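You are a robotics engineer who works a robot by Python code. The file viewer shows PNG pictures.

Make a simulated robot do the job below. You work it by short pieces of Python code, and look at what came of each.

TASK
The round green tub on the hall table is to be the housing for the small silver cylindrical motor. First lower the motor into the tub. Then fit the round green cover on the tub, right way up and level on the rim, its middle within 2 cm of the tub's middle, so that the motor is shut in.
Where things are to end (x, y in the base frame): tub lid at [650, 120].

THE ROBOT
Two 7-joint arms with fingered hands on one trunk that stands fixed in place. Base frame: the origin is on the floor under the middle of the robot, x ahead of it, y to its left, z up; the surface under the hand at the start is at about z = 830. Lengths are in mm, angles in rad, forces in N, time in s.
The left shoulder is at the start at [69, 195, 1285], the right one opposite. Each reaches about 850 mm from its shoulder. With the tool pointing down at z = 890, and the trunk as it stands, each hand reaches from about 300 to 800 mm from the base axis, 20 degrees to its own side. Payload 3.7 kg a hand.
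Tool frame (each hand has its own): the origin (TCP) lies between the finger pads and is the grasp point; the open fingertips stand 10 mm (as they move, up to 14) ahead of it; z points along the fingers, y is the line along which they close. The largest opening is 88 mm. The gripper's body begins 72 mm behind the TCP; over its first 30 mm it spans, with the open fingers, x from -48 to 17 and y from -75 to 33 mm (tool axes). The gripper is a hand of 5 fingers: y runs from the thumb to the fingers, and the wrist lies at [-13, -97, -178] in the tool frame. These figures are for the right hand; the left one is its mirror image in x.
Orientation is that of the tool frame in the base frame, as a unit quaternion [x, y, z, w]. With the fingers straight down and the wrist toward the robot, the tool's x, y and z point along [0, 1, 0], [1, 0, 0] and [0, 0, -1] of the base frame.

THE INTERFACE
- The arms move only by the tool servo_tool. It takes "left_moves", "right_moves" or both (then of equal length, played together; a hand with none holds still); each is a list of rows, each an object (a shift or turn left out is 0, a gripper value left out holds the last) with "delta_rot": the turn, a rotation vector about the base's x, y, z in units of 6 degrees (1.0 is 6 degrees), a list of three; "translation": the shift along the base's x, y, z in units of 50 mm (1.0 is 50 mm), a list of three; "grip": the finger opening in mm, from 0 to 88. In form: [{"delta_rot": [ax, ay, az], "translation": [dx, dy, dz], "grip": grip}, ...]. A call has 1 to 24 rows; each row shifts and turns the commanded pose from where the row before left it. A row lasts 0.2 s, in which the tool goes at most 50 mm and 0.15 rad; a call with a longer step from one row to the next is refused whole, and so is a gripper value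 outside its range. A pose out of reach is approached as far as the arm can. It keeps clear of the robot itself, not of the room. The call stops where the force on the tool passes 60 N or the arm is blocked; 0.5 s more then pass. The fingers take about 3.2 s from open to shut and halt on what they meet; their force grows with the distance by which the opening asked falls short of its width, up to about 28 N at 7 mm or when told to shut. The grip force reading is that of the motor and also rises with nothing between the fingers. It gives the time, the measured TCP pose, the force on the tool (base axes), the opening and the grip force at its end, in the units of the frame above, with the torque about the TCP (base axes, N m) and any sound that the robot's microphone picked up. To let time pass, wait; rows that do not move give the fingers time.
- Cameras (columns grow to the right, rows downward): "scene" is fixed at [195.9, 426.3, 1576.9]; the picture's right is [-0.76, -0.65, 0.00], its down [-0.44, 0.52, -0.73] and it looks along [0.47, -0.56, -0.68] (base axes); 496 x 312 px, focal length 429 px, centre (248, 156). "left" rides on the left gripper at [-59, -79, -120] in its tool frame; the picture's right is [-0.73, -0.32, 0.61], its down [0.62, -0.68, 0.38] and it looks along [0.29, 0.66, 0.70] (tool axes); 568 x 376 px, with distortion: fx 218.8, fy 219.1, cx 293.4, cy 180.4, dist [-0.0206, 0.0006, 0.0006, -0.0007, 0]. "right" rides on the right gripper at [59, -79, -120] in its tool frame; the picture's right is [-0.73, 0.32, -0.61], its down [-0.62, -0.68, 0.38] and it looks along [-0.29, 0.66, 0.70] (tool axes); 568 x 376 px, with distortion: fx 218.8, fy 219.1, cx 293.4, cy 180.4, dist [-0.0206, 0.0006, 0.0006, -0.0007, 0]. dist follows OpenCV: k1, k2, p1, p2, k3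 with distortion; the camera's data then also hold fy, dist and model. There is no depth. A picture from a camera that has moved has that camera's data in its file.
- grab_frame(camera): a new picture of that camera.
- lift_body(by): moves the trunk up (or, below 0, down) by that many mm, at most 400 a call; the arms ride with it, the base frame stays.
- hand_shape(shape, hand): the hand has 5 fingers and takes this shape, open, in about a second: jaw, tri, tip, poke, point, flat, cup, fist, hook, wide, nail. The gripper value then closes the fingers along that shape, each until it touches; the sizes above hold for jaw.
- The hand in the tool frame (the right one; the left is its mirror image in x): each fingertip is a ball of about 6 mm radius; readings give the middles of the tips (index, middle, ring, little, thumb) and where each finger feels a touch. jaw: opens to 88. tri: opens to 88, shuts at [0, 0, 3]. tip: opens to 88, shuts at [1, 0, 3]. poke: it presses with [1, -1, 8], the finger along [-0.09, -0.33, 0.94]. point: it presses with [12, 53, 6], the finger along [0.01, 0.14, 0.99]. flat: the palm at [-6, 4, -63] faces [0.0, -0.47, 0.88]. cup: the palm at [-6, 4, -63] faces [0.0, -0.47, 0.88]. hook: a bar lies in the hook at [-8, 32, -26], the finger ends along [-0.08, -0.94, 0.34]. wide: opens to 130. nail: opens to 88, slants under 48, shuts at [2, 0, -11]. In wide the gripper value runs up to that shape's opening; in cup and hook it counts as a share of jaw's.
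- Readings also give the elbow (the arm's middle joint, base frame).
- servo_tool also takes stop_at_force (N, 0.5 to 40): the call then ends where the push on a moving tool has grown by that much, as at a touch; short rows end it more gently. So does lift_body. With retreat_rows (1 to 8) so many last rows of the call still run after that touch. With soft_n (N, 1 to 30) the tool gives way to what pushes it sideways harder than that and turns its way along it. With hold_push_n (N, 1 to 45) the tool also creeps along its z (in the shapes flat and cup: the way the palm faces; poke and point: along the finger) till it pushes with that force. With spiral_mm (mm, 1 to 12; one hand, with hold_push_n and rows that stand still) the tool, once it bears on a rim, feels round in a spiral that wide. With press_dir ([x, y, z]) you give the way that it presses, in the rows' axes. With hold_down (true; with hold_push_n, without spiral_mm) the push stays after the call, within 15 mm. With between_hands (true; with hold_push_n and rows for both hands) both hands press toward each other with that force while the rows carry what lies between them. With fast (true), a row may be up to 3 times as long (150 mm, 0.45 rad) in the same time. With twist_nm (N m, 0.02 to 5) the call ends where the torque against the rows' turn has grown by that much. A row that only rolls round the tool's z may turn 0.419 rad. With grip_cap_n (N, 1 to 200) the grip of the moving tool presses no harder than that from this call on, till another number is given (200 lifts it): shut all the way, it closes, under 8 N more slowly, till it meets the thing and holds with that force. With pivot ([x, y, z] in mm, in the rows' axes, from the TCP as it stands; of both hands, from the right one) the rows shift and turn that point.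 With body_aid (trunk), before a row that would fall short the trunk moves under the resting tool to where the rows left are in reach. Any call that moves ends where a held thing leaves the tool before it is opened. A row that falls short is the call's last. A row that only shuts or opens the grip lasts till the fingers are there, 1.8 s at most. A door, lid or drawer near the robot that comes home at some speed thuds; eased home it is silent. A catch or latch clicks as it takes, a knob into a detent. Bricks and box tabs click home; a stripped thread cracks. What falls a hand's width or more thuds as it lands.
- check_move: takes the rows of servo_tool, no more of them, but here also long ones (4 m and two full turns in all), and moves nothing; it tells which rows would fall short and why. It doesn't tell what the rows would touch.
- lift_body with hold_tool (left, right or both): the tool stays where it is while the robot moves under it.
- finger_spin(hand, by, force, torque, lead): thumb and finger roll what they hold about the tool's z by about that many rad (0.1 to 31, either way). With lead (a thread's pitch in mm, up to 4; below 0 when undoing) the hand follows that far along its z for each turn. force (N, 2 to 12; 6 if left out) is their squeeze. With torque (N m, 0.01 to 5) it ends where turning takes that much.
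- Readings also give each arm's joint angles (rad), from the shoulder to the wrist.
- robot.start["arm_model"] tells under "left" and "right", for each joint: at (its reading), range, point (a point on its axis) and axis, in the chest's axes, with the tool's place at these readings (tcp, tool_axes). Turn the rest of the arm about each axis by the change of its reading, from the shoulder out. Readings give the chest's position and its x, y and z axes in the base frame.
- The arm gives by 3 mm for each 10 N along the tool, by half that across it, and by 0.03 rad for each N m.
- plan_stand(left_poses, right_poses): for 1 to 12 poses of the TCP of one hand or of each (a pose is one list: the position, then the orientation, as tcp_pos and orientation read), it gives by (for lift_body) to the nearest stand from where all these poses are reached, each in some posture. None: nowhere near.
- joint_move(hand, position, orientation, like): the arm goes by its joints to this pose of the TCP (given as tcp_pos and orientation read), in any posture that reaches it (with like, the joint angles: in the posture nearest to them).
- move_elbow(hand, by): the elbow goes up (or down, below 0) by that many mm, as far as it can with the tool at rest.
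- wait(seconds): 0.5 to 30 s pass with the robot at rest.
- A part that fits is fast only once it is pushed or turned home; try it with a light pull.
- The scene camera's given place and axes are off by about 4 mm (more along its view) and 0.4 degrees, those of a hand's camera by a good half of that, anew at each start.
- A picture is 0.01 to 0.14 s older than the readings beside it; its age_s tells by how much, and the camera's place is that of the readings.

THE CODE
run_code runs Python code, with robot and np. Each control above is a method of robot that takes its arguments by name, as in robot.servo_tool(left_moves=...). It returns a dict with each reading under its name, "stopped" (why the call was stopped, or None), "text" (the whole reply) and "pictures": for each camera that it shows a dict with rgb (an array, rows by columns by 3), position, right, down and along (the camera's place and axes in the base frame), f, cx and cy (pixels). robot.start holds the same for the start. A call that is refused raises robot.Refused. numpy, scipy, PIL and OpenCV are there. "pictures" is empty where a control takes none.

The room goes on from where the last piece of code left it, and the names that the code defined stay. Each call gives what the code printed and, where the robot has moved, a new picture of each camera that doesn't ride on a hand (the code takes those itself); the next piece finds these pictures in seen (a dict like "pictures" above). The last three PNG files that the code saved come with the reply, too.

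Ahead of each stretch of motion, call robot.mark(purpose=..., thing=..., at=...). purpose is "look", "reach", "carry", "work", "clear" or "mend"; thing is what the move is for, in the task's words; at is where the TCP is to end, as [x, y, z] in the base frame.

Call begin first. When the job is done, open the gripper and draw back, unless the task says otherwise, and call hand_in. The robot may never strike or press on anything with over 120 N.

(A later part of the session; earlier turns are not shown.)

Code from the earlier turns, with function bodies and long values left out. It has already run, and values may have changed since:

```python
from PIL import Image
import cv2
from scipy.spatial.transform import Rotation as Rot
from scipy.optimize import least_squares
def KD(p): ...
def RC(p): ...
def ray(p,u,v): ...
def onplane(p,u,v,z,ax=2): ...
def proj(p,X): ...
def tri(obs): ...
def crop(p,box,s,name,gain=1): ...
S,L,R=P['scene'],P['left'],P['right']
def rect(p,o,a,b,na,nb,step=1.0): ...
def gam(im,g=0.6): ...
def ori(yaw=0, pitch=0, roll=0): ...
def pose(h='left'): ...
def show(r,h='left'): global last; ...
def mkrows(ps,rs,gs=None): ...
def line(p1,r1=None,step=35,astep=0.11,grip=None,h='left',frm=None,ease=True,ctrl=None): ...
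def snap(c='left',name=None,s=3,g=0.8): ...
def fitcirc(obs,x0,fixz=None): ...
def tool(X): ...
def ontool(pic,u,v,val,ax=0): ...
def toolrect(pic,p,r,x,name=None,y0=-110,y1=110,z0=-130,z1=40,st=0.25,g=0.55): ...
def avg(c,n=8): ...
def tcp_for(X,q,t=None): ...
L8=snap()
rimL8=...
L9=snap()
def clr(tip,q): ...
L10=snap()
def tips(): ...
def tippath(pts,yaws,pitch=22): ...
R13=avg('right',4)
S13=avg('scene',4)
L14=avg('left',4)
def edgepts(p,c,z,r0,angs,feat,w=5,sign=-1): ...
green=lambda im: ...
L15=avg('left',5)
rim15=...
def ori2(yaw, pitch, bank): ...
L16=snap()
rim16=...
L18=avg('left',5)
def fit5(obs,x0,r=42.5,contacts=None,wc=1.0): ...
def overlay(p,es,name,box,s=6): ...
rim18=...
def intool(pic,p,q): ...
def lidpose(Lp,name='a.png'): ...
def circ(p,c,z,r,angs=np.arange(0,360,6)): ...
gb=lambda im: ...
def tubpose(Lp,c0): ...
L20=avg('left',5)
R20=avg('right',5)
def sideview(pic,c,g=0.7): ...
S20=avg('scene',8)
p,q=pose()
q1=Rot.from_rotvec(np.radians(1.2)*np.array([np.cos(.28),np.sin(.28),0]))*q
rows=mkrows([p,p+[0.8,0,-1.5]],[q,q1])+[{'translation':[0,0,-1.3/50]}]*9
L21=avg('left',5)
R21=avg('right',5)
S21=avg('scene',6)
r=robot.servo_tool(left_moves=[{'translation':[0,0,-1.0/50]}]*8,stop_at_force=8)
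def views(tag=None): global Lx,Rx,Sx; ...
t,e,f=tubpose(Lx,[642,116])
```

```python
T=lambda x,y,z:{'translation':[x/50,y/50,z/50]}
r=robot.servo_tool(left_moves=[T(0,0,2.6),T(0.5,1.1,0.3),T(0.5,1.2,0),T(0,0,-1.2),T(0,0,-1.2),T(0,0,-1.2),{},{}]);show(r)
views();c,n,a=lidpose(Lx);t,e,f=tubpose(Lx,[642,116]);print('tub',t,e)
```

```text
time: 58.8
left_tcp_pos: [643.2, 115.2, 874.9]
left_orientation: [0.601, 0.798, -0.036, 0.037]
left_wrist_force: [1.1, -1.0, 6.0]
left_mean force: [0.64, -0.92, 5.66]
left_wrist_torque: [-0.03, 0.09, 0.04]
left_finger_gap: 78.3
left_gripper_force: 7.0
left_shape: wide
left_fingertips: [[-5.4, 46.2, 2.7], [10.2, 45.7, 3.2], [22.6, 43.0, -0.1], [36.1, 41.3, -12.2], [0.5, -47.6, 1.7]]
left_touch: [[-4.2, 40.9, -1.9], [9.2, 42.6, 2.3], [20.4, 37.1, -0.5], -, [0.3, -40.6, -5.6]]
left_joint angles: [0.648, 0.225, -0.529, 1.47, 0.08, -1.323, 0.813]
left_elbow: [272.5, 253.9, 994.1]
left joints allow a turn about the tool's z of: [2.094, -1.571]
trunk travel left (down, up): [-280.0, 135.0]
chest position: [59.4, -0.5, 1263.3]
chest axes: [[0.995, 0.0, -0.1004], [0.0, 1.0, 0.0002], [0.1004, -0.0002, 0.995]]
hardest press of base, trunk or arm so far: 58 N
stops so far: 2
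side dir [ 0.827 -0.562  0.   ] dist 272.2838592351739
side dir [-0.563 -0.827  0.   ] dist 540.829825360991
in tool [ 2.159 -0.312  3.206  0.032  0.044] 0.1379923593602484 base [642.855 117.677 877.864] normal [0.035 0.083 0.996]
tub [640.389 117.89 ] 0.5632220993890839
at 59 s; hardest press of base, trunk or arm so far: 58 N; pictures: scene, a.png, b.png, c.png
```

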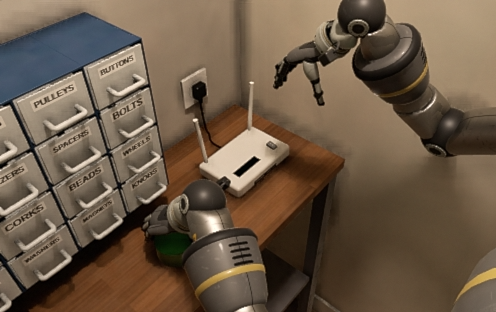

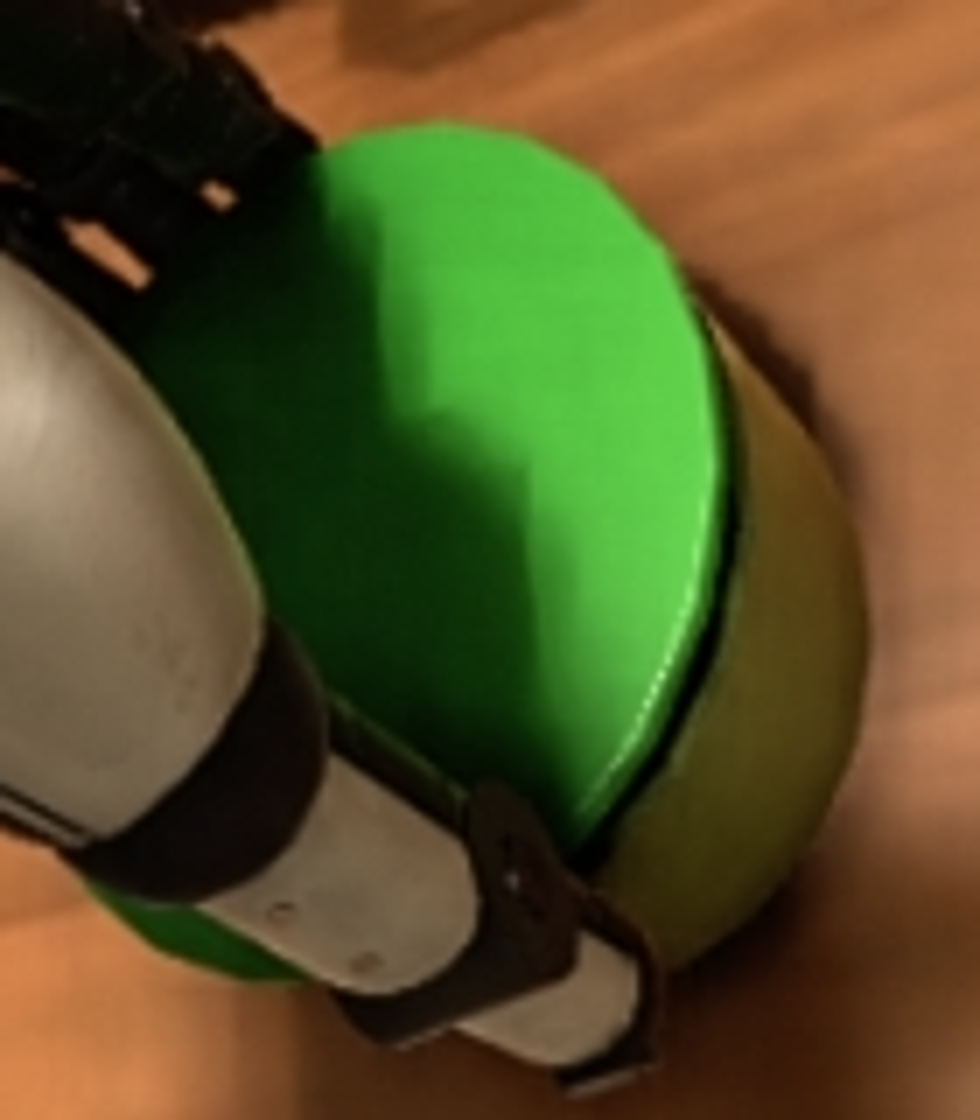

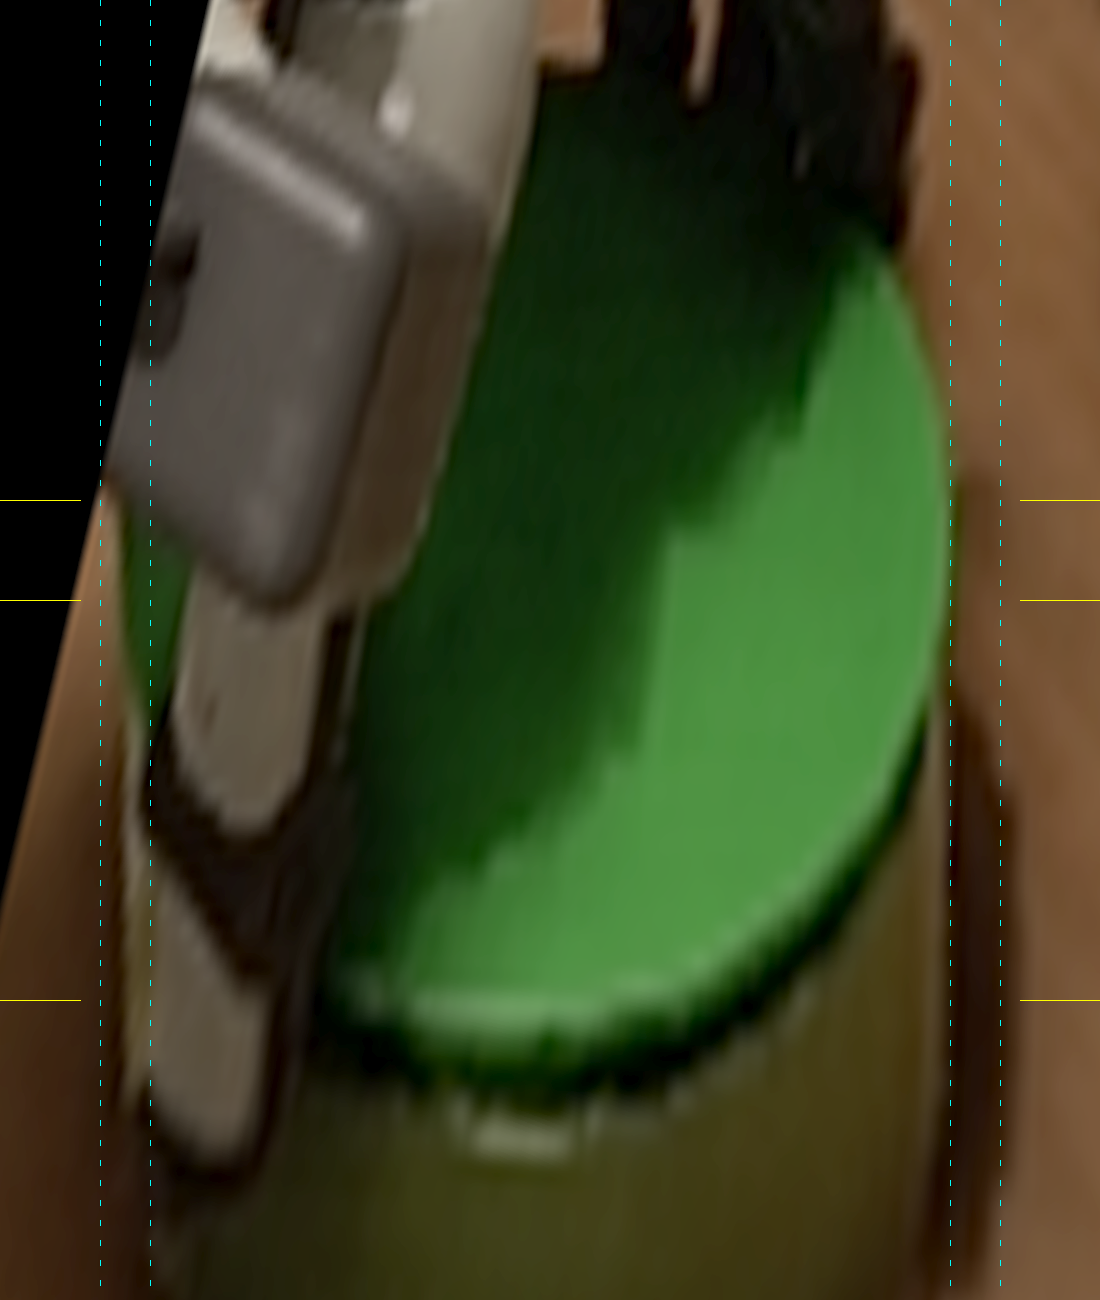

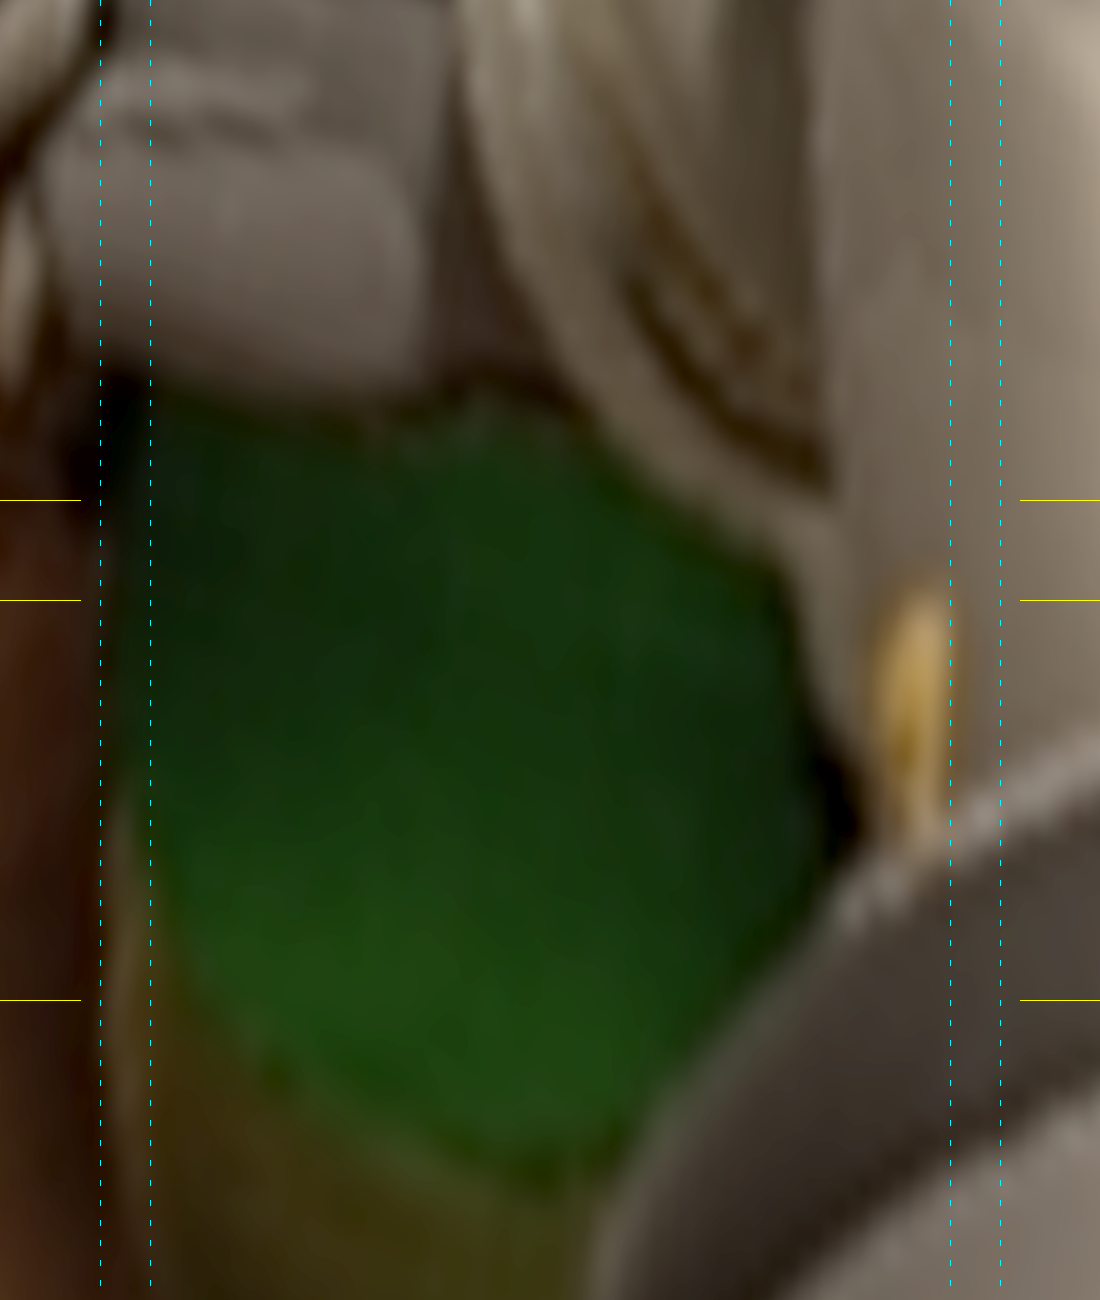

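```python
print('shaft tip',tri([(L8,1154/3,251/3),(L9,1092/3,173/3),(L15,1268/3,383/3),(L16,1508/3,611/3),(L18,1317/3,519/3)]))
print('motor top',tri([(L8,1168/3,273/3),(L15,1279/3,405/3),(L16,1510/3,638/3),(L18,1322/3,535/3)]))
rim9=[(L9,u/3,v/3) for u,v in[(957,262),(972,280),(1030,258),(1100,210),(1160,152),(1200,95),(1203,65),(1160,72),(1090,113),(1010,185)]]
print('rim',fitcirc(rimL8+rim9+rim15+rim16+rim18,[640,115,872,40])[0])
def sv(pic,c,g=0.7):
    o=np.array(pic['position']);d=np.array([c[0]-o[0],c[1]-o[1],0]);d/=np.linalg.norm(d);s=np.array([d[1],-d[0],0])
    im=gam(rect(pic,np.array([c[0],c[1],890])-55*s,s,[0,0,-1],1100,750,0.1),g).copy()
    for z in range(820,890,10):cv2.line(im,(0,(890-z)*10),(60,(890-z)*10),(255,255,0),1);cv2.putText(im,str(z),(0,(890-z)*10-3),0,0.5,(255,255,0))
    print(o,np.linalg.norm(o[:2]-c));return im
Image.fromarray(np.vstack([sv(L10,np.array([640.7,114])),sv(L14,np.array([679,207.5]),0.5)])).save('a.png')
F=[]
```

```text
shaft tip (array([635.795, 110.802, 867.19 ]), [array([-1.555, -0.83 ]), array([-0.581,  1.555]), array([1.439, 0.807]), array([1.357, 2.781]), array([ 1.251, -0.85 ])])
motor top (array([636.637, 110.332, 857.055]), [array([-1.399, -0.075]), array([1.464, 1.477]), array([-1.92 ,  0.689]), array([ 1.328, -0.714])])
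rim [641.226 112.996 870.759  40.116]
[543.3 222.1 888.5] 145.50728504099035
[392.9 230.2 887.6] 286.9991289185387
at 59 s; hardest press of base, trunk or arm so far: 58 N; pictures: a.png
```

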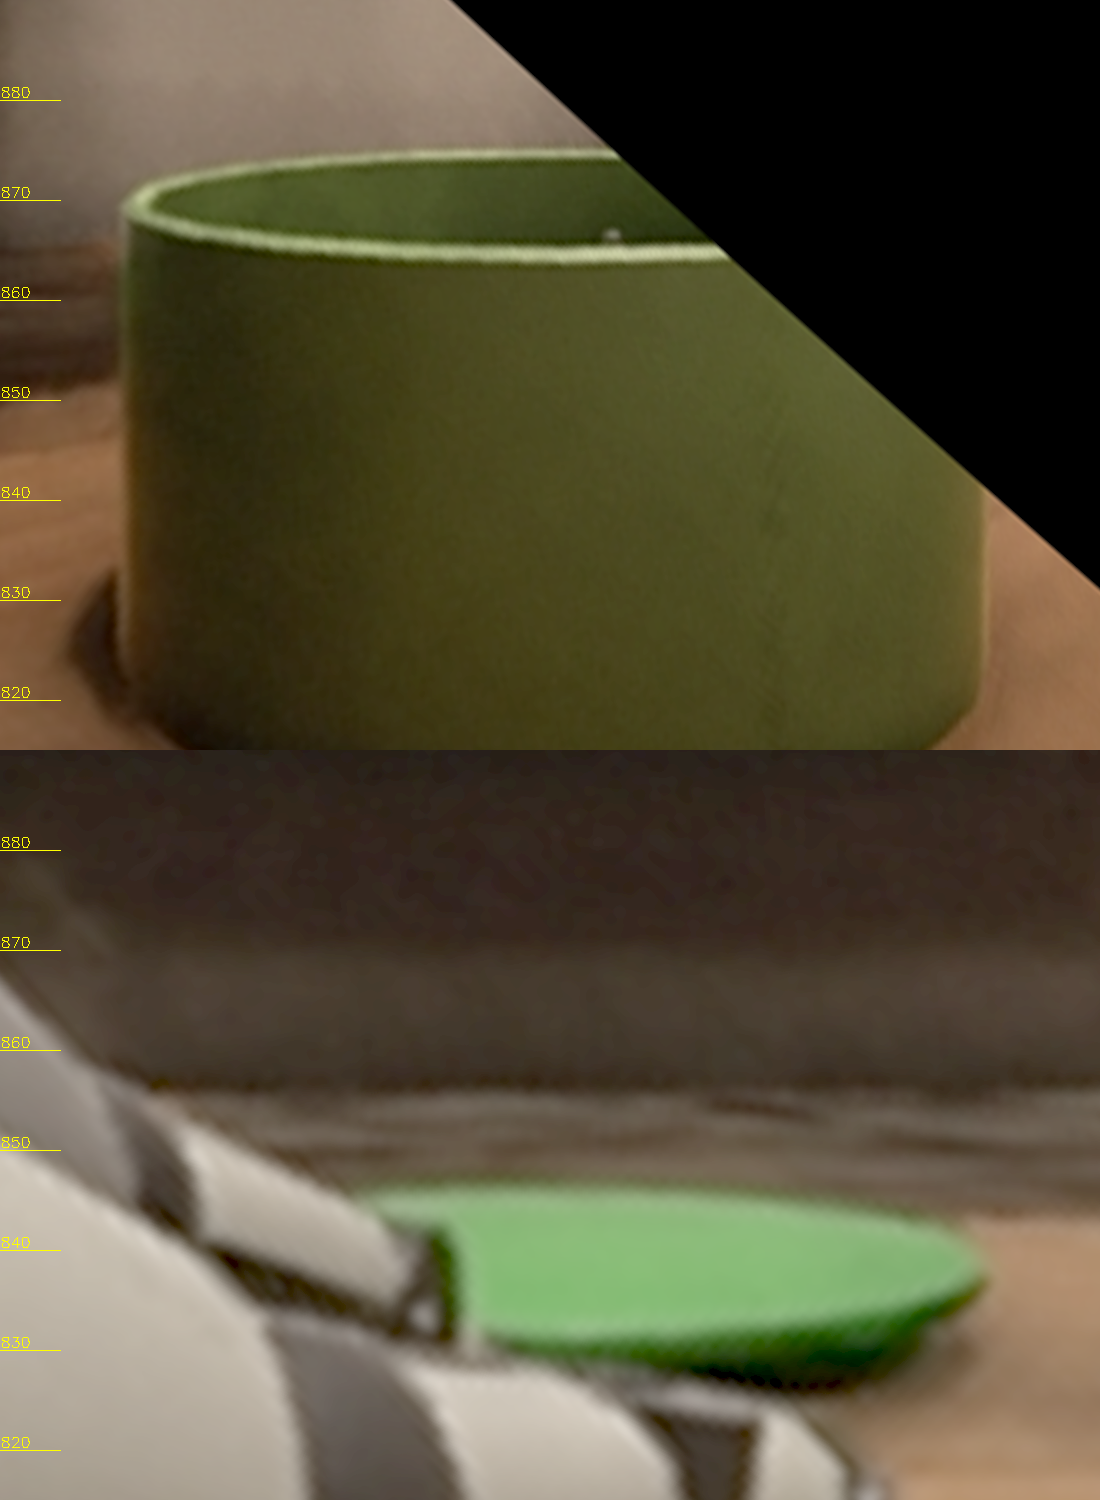

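```python
robot.mark(purpose='clear',thing='round green cover',at=[643,115,876])
r=robot.servo_tool(left_moves=[{'grip':97}]);show(r)
views();c,n,a=lidpose(Lx);t,e,f=tubpose(Lx,[642,116]);print('tub',t,e)
```

```text
time: 61.0
left_tcp_pos: [644.4, 115.4, 876.6]
left_orientation: [0.601, 0.798, -0.036, 0.036]
left_wrist_force: [0.0, 0.1, 0.0]
left_mean force: [-0.08, -0.18, 0.82]
left_wrist_torque: [-0.01, 0.0, -0.04]
left_finger_gap: 94.3
left_gripper_force: 0.0
left_shape: wide
left_fingertips: [[-4.5, 51.8, 2.5], [10.4, 55.4, 0.6], [22.4, 54.6, -2.5], [36.3, 52.8, -19.4], [-0.2, -54.9, -0.8]]
left_joint angles: [0.649, 0.225, -0.529, 1.473, 0.079, -1.33, 0.813]
left_elbow: [272.5, 253.9, 994.1]
left joints allow a turn about the tool's z of: [2.094, -1.745]
trunk travel left (down, up): [-280.0, 136.0]
chest position: [59.9, -0.3, 1263.3]
chest axes: [[0.9949, 0.0, -0.1009], [0.0, 1.0, 0.0], [0.1009, 0.0, 0.9949]]
hardest press of base, trunk or arm so far: 58 N
stops so far: 2
side dir [ 0.828 -0.561  0.   ] dist 271.97663502587864
side dir [-0.563 -0.827  0.   ] dist 540.829825360991
in tool [ 2.008  5.818  4.807 -0.111  0.077] 1.5039270402146834 base [638.186 116.202 881.262] normal [0.029 0.226 0.974]
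tub [640.366 118.719] 0.31412483265227203
at 61 s; hardest press of base, trunk or arm so far: 58 N; pictures: scene, a.png, b.png, c.png
```

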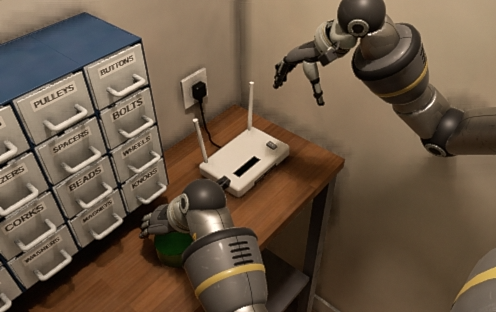

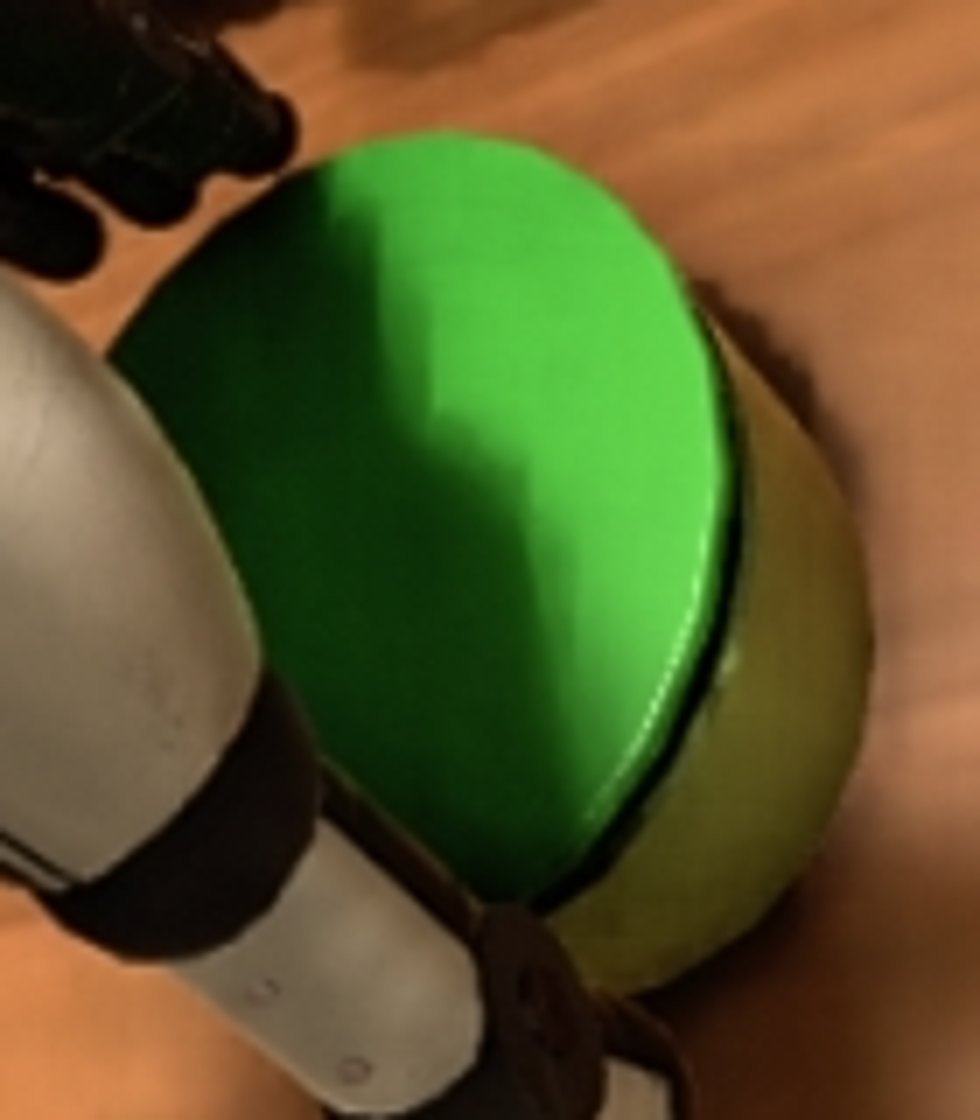

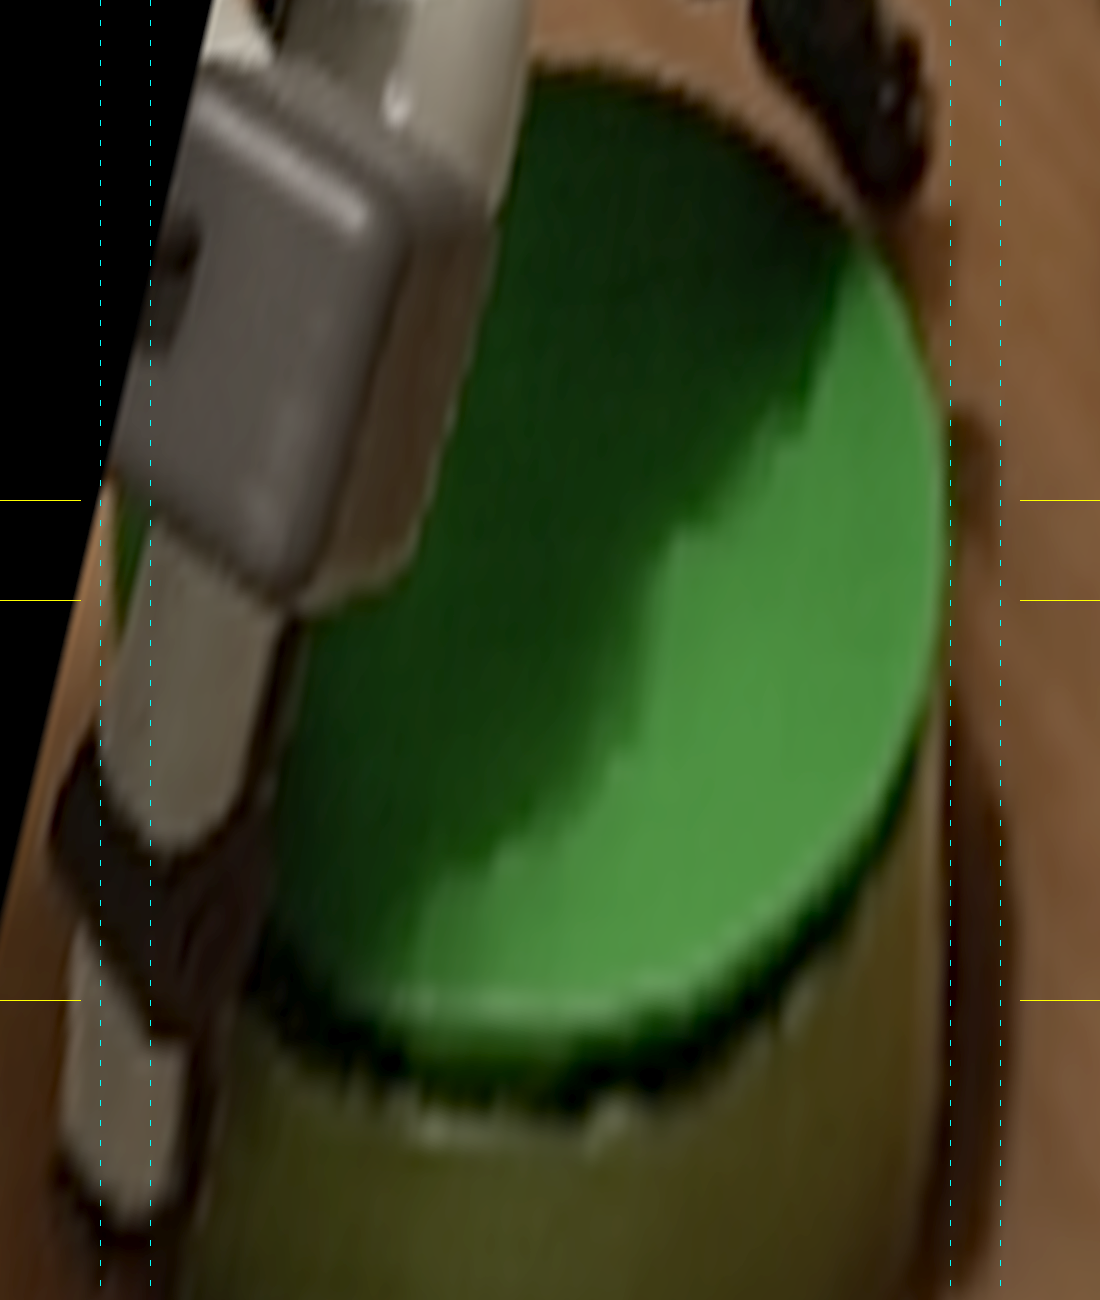

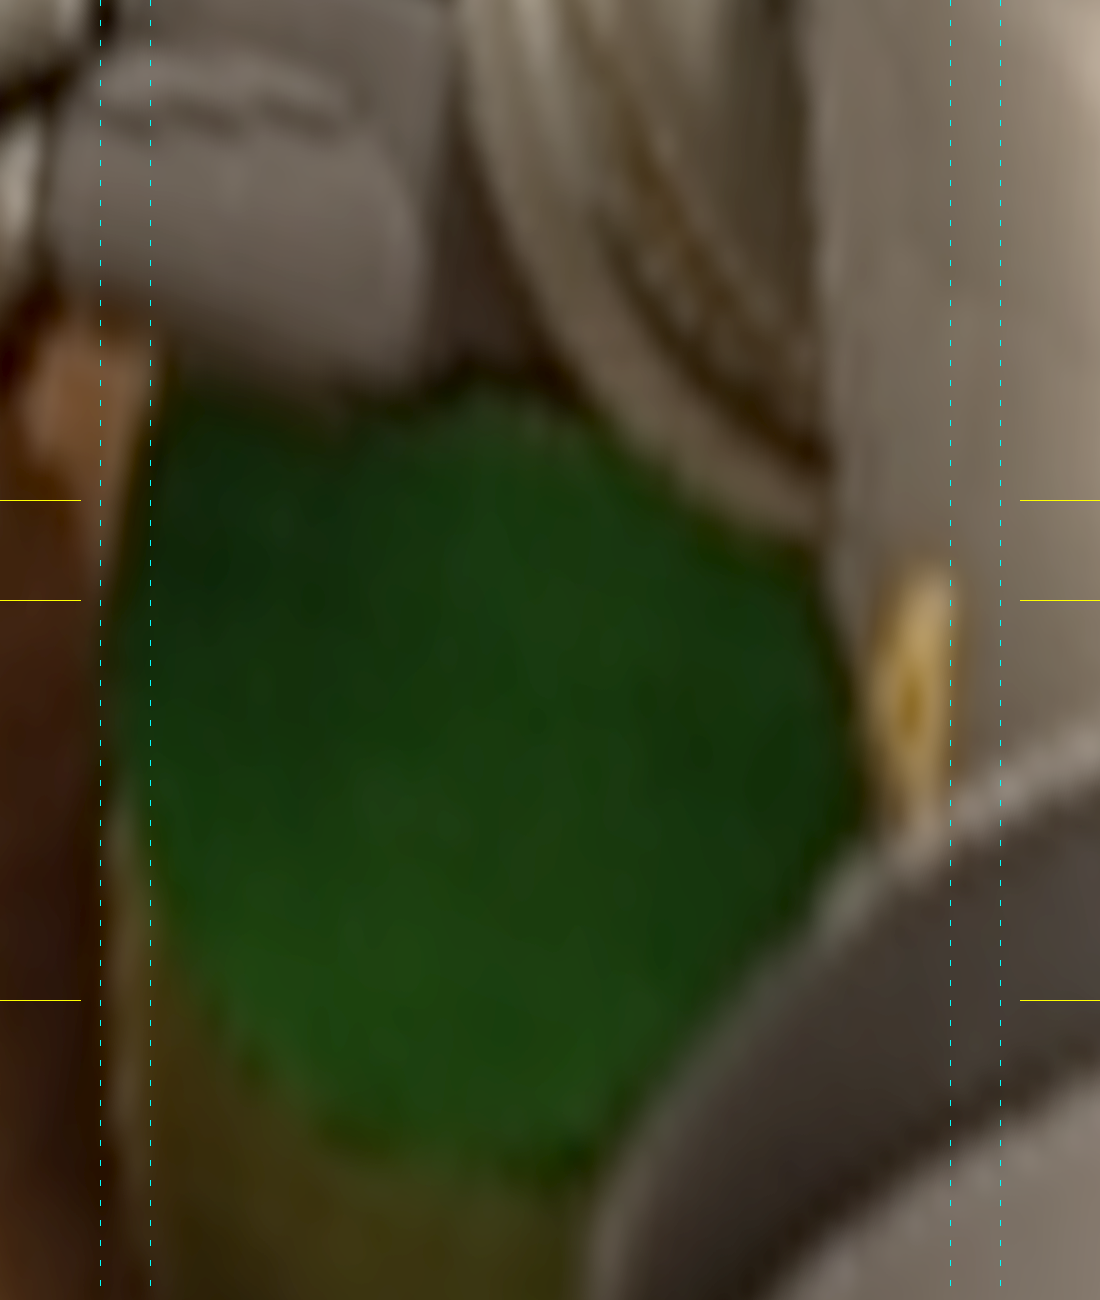

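```python
def lidfit(Lp,Rp,c0,aL,aR):
    eL=edgepts(Lp,c0[:2],c0[2],42.4,aL,green,6);eR=edgepts(Rp,c0[:2]+np.array([-1,2]),c0[2],42.4,aR,green,6)
    xl=fit5(eL,[*c0,0,0]);xr=fit5(eR,[*c0,0,0]);print('L',xl);print('R',xr)
    overlay(Lp,eL,'a.png',(250,150,390,310),7);overlay(Rp,eR,'b.png',(0,50,120,150),8)
lidfit(Lx,Rx,np.array([642.5,118,877.5]),np.arange(-155,58,5),np.arange(-140,56,5))
```

```text
L (array([635.018, 115.591, 891.521,  -0.141,  -0.109]), np.float64(0.9811671300061618))
R (array([643.994, 125.177, 870.471,  -0.032,  -0.091]), np.float64(0.5105686219198065))
at 61 s; hardest press of base, trunk or arm so far: 58 N; pictures: a.png, b.png
```

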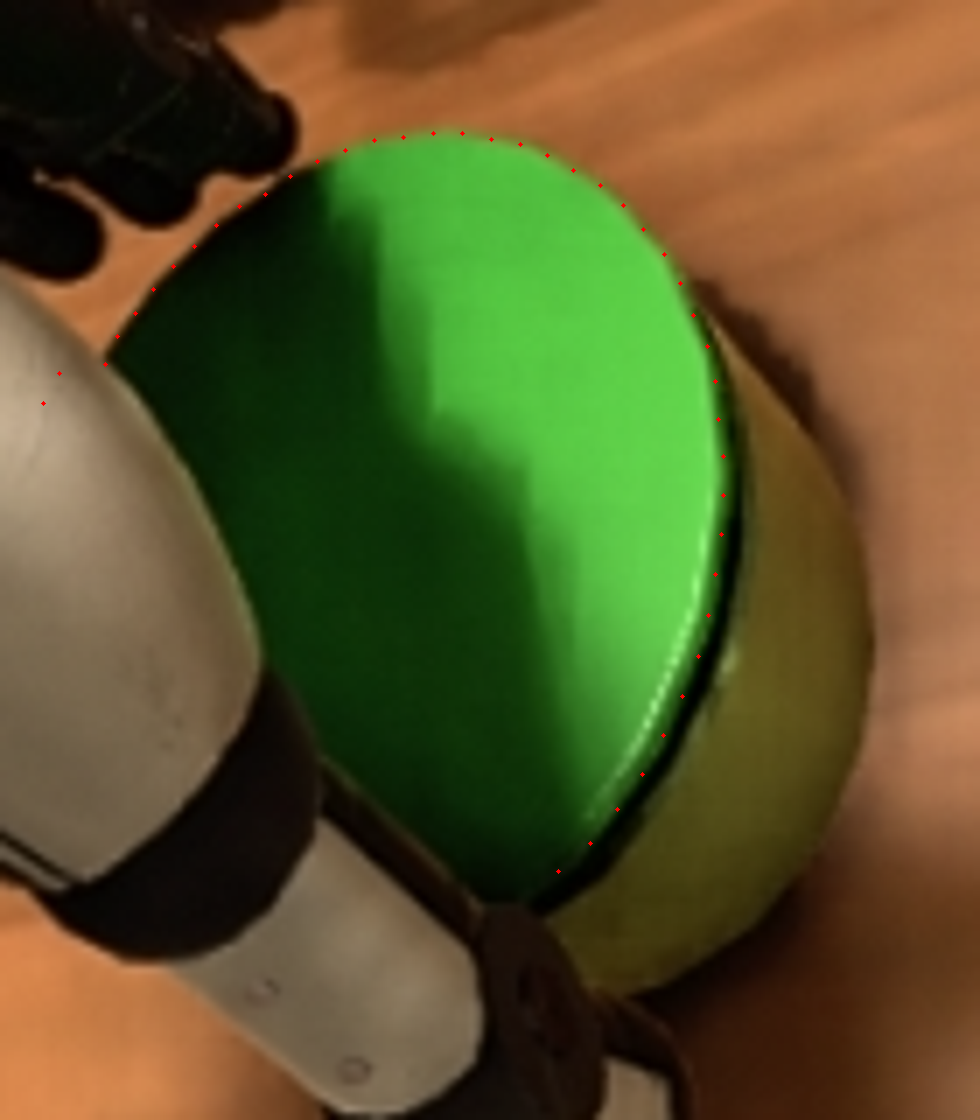

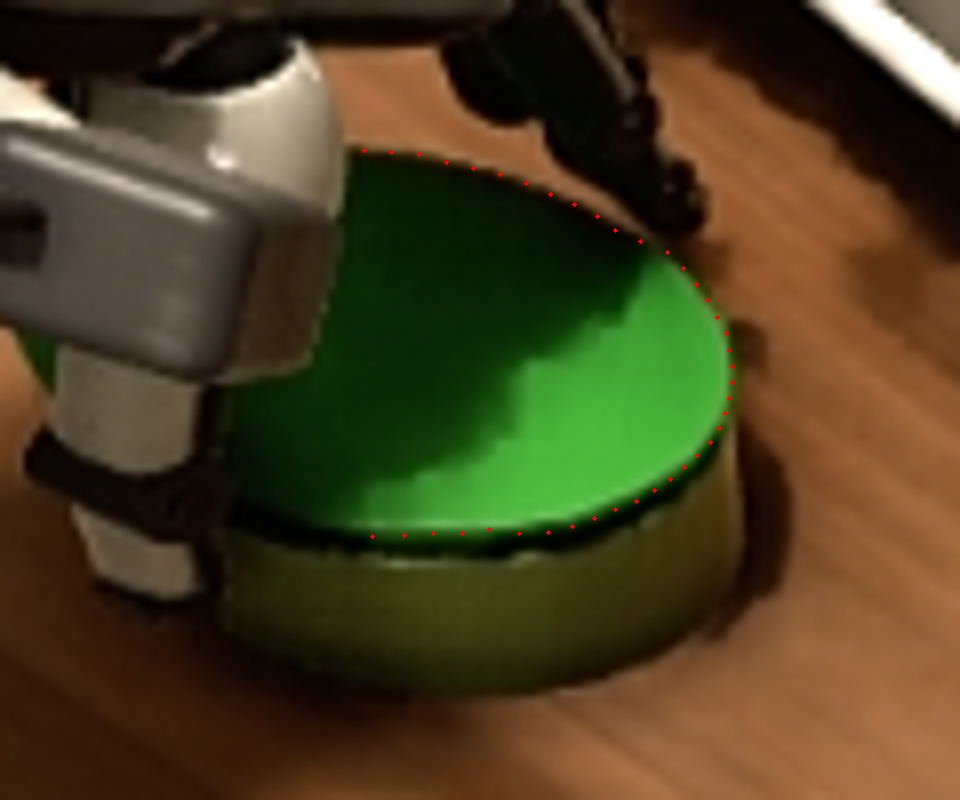

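```python
p,q=pose();Gp=ori2(52,0,1)
rv=(Gp*q.inv()).as_rotvec()
u=[0,.05,.16,.32,.5,.68,.86,1]
ps=[p,p+[0,0,4],p+[-1,0,10],[641,115,892],[640.5,115,894],[641,115,894],[641.5,115,894],[642,115,893]]
rows=mkrows(ps,[Rot.from_rotvec(rv*x)*q for x in u],[None,None,None,None,46,46,46,46])+[{'grip':46}]
ck=robot.check_move(left_moves=rows+[T(0,0,-15)])['text'];print(ck)
if 'every row' in ck:
    robot.mark(purpose='work',thing='round green cover',at=[642,115,881])
    r=robot.servo_tool(left_moves=rows);show(r);print(tips())
L22=snap();R22=snap('right');crop(avg('scene',4),(130,190,220,280),10,'c.png',2)
```

```text
every row is in reach
left fingertips at the last pose, as now bent (base frame): [[677.0, 152.0, 872.0], [668.0, 165.0, 872.0], [657.0, 173.0, 875.0], [645.0, 179.0, 892.0], [608.0, 72.0, 875.0]]
time: 63.1
left_tcp_pos: [640.6, 115.5, 888.3]
left_orientation: [0.325, 0.946, -0.001, 0.007]
left_wrist_force: [0.5, -0.2, -0.3]
left_wrist_torque: [0.01, 0.01, 0.01]
left_finger_gap: 42.3
left_gripper_force: 0.2
left_shape: wide
left_fingertips: [[-4.8, 27.1, 2.7], [8.8, 28.8, 2.7], [23.1, 29.3, -0.5], [34.8, 29.2, -8.8], [-0.9, -26.4, 3.5]]
left_joint angles: [0.78, 0.082, -0.621, 1.293, -0.208, -1.709, 1.37]
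left_elbow: [310.4, 206.5, 1016.9]
left joints allow a turn about the tool's z of: [2.793, -1.047]
trunk travel left (down, up): [-280.0, 136.0]
chest position: [60.6, -0.2, 1263.8]
chest axes: [[0.9949, 0.0, -0.1012], [0.0, 1.0, 0.0], [0.1012, 0.0, 0.9949]]
hardest press of base, trunk or arm so far: 58 N
stops so far: 2
[[661.074 133.911 885.739]
 [651.392 143.61  885.555]
 [640.379 152.813 888.557]
 [630.985 159.977 896.693]
 [625.13   94.098 884.743]]
at 63 s; hardest press of base, trunk or arm so far: 58 N; pictures: scene, left.png, right.png, c.png
```

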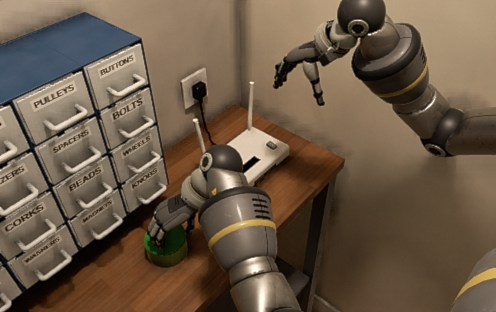

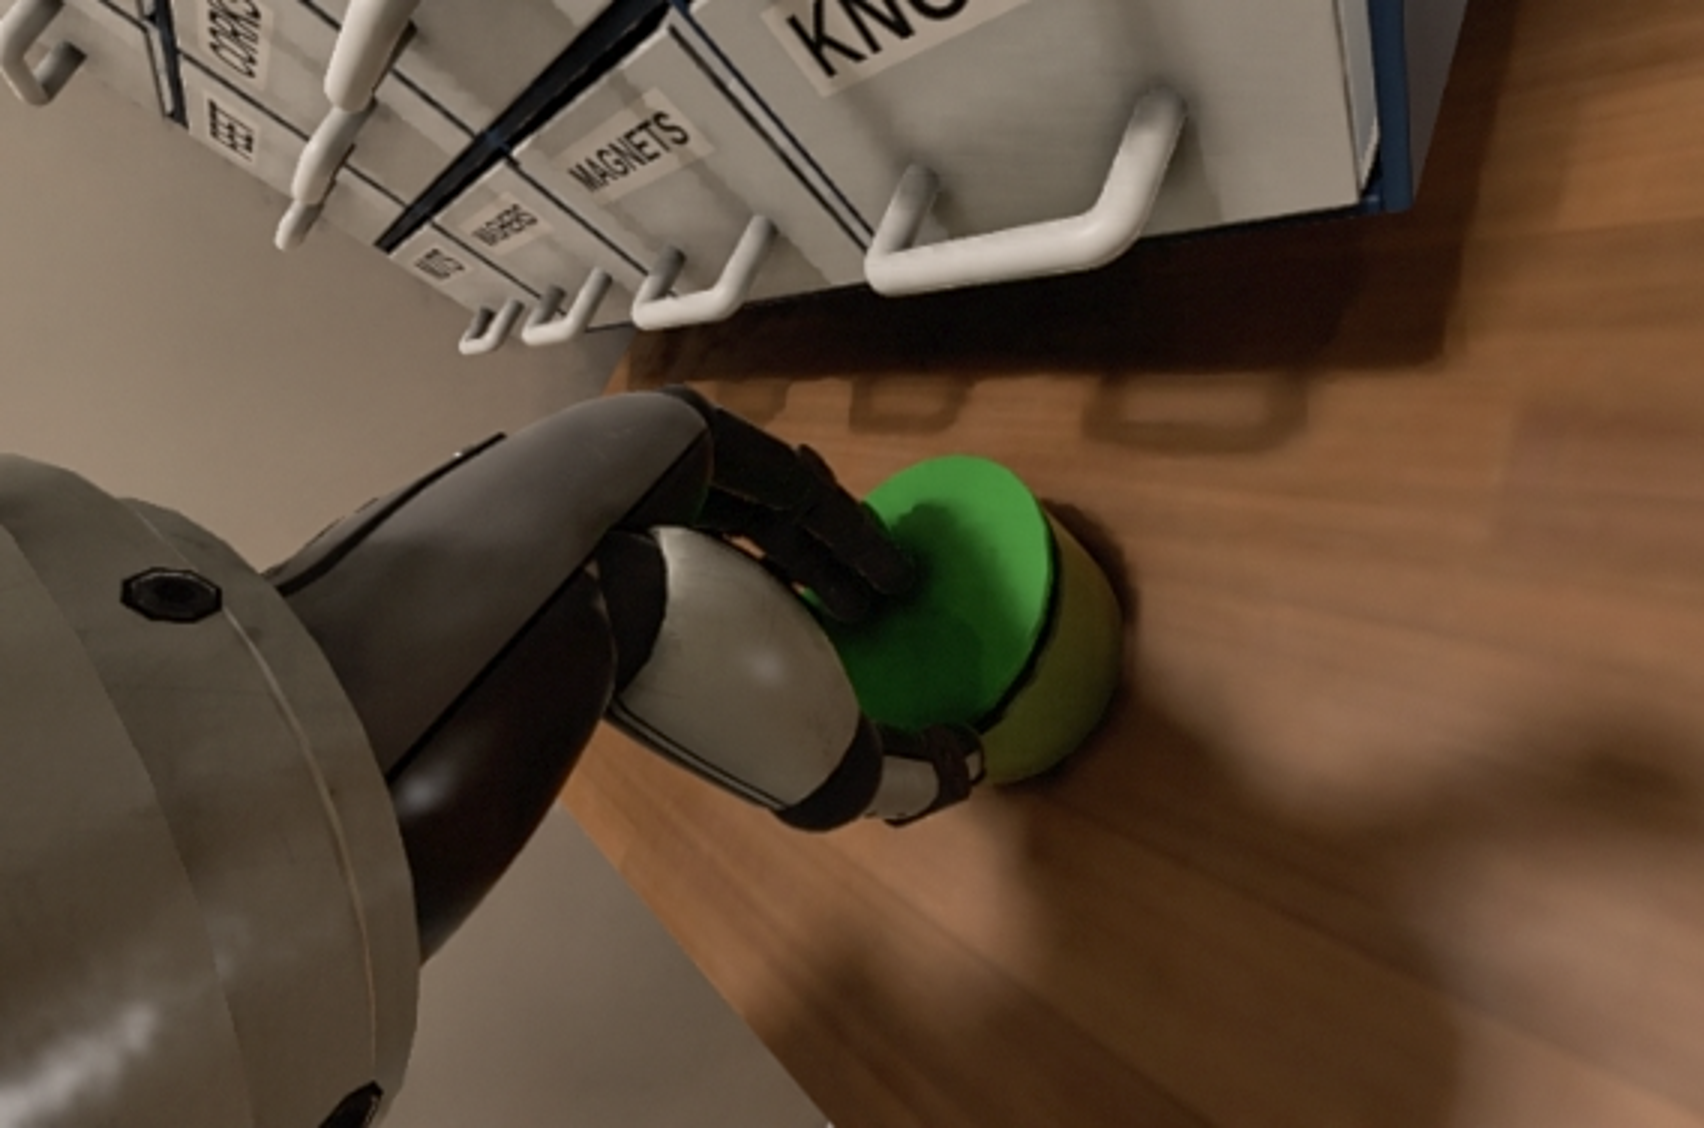

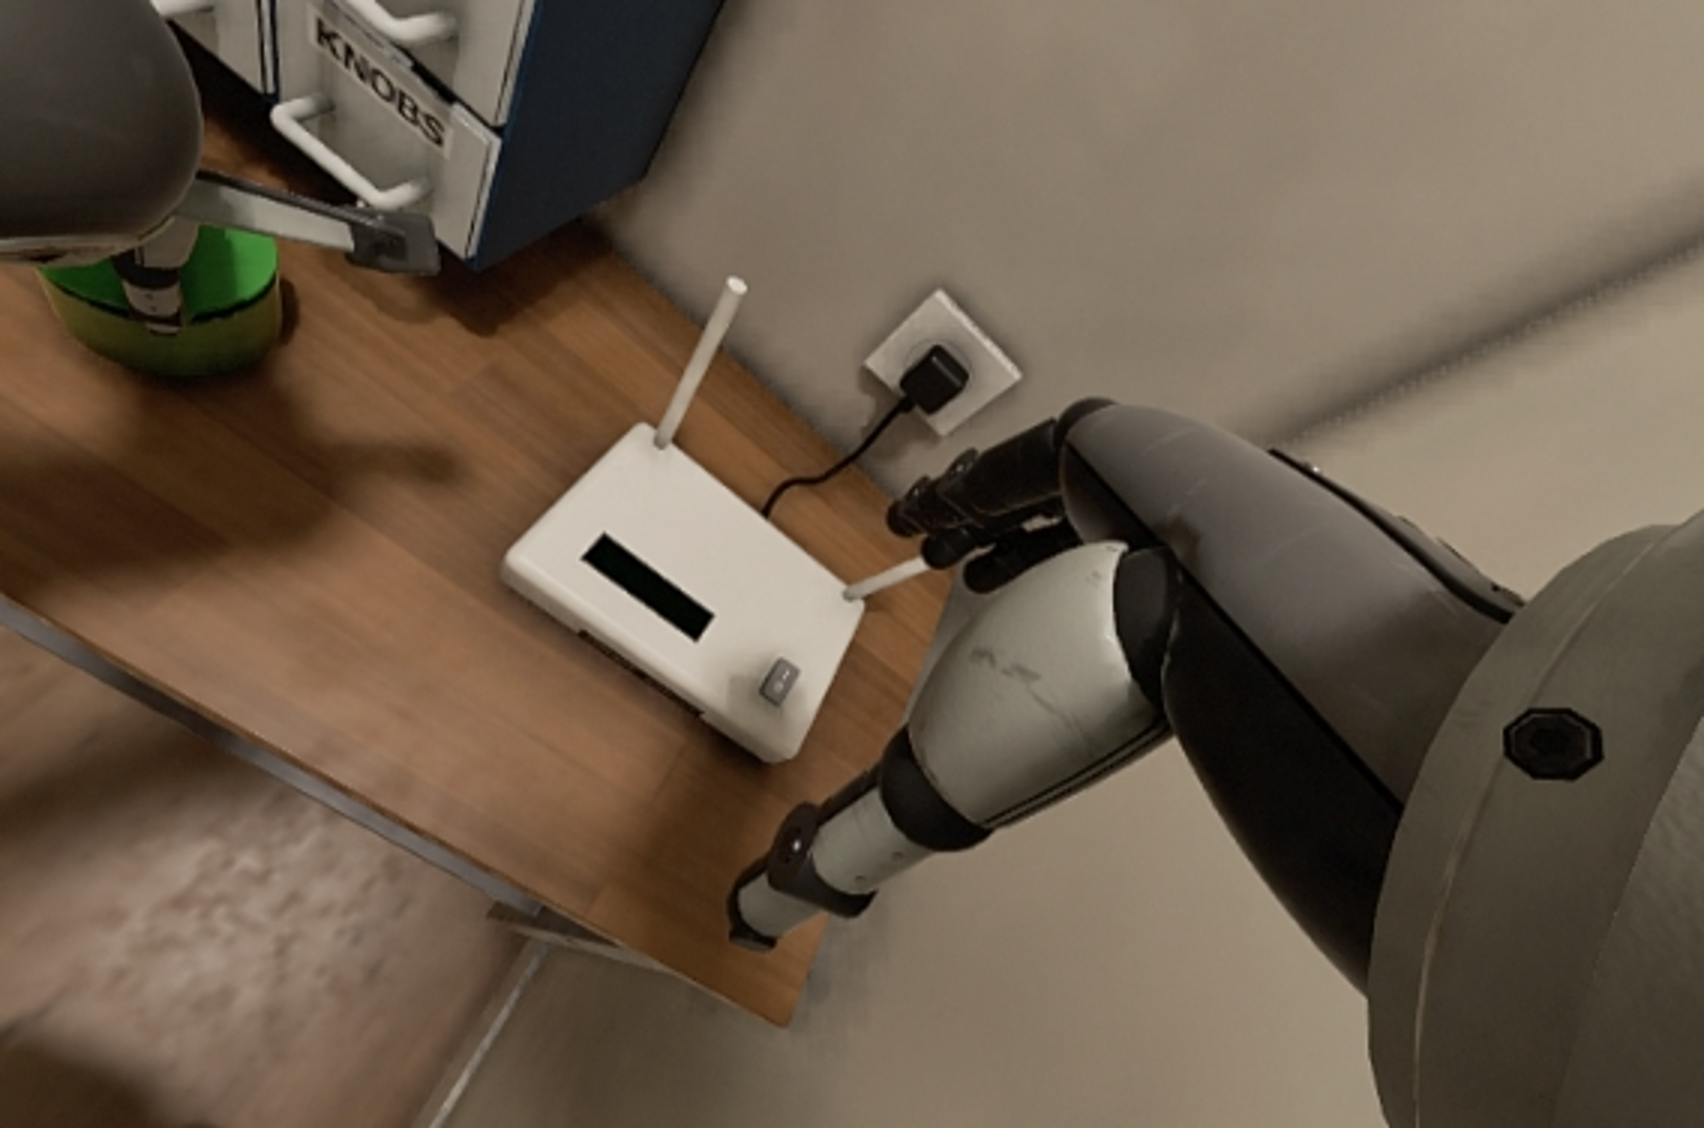

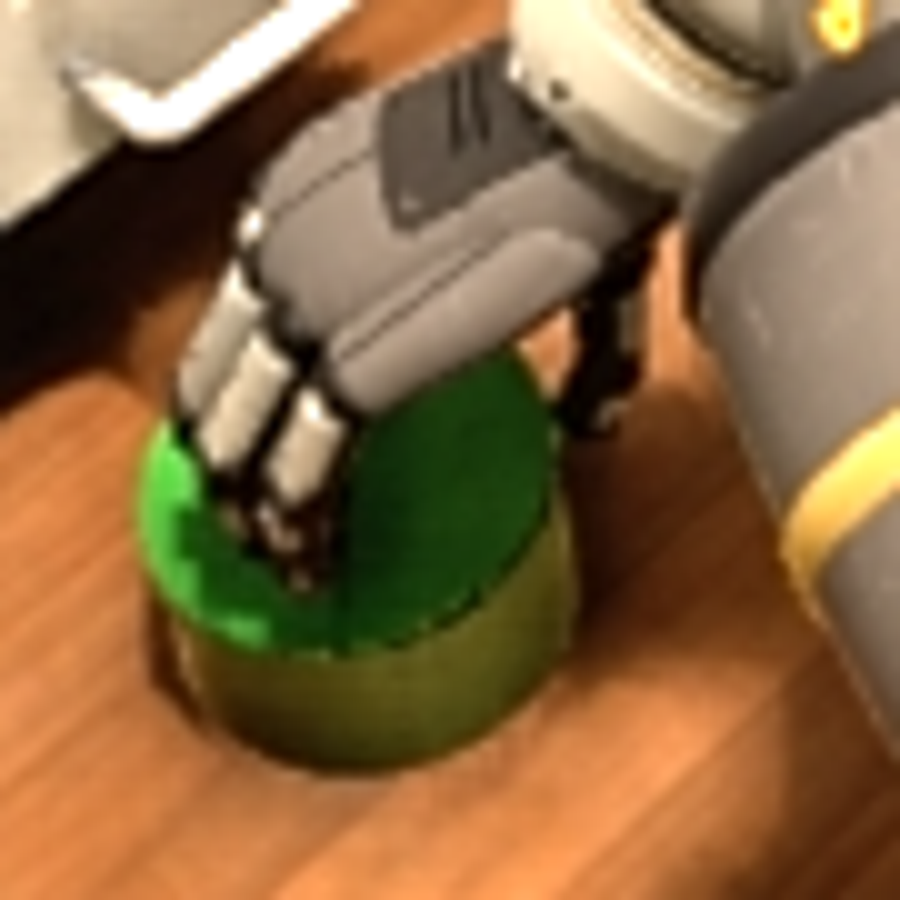

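```python
def footfit(pic,c0,angs,r=40.0):
    f=edgepts(pic,c0,831,r,angs,gb,7)
    P_=np.array([onplane(*o,831)[:2] for o in f])
    s=least_squares(lambda x:np.linalg.norm(P_-x,axis=1)-r,c0,loss='soft_l1');return s.x,np.sqrt(np.mean(s.fun**2)),f
R22=avg('right',5);L22=avg('left',5);S22=avg('scene',6)
aR=np.arange(175,300,5);aS=np.arange(80,215,5)
print('before R',footfit(R13,[641,117],aR)[:2],'now',footfit(R22,[654,136],aR)[:2])
print('before S',footfit(S13,[643,122],aS)[:2],'now',footfit(S22,[656,141],aS)[:2],'start',footfit(S,[647,121],aS)[:2])
print('now L',footfit(L22,[654,134],np.arange(255,320,4))[:2])
```

```text
before R (array([641.644, 119.067]), np.float64(0.4362216966328604)) now (array([655.995, 132.161]), np.float64(1.2942257524199847))
before S (array([644.72 , 120.418]), np.float64(0.6575508933358223)) now (array([658.591, 136.101]), np.float64(1.0300825307756318)) start (array([648.52 , 118.711]), np.float64(0.6697255315352247))
now L (array([658.539, 129.808]), np.float64(0.5849300041124851))
at 63 s; hardest press of base, trunk or arm so far: 58 N; pictures: none, as the robot has not moved
```

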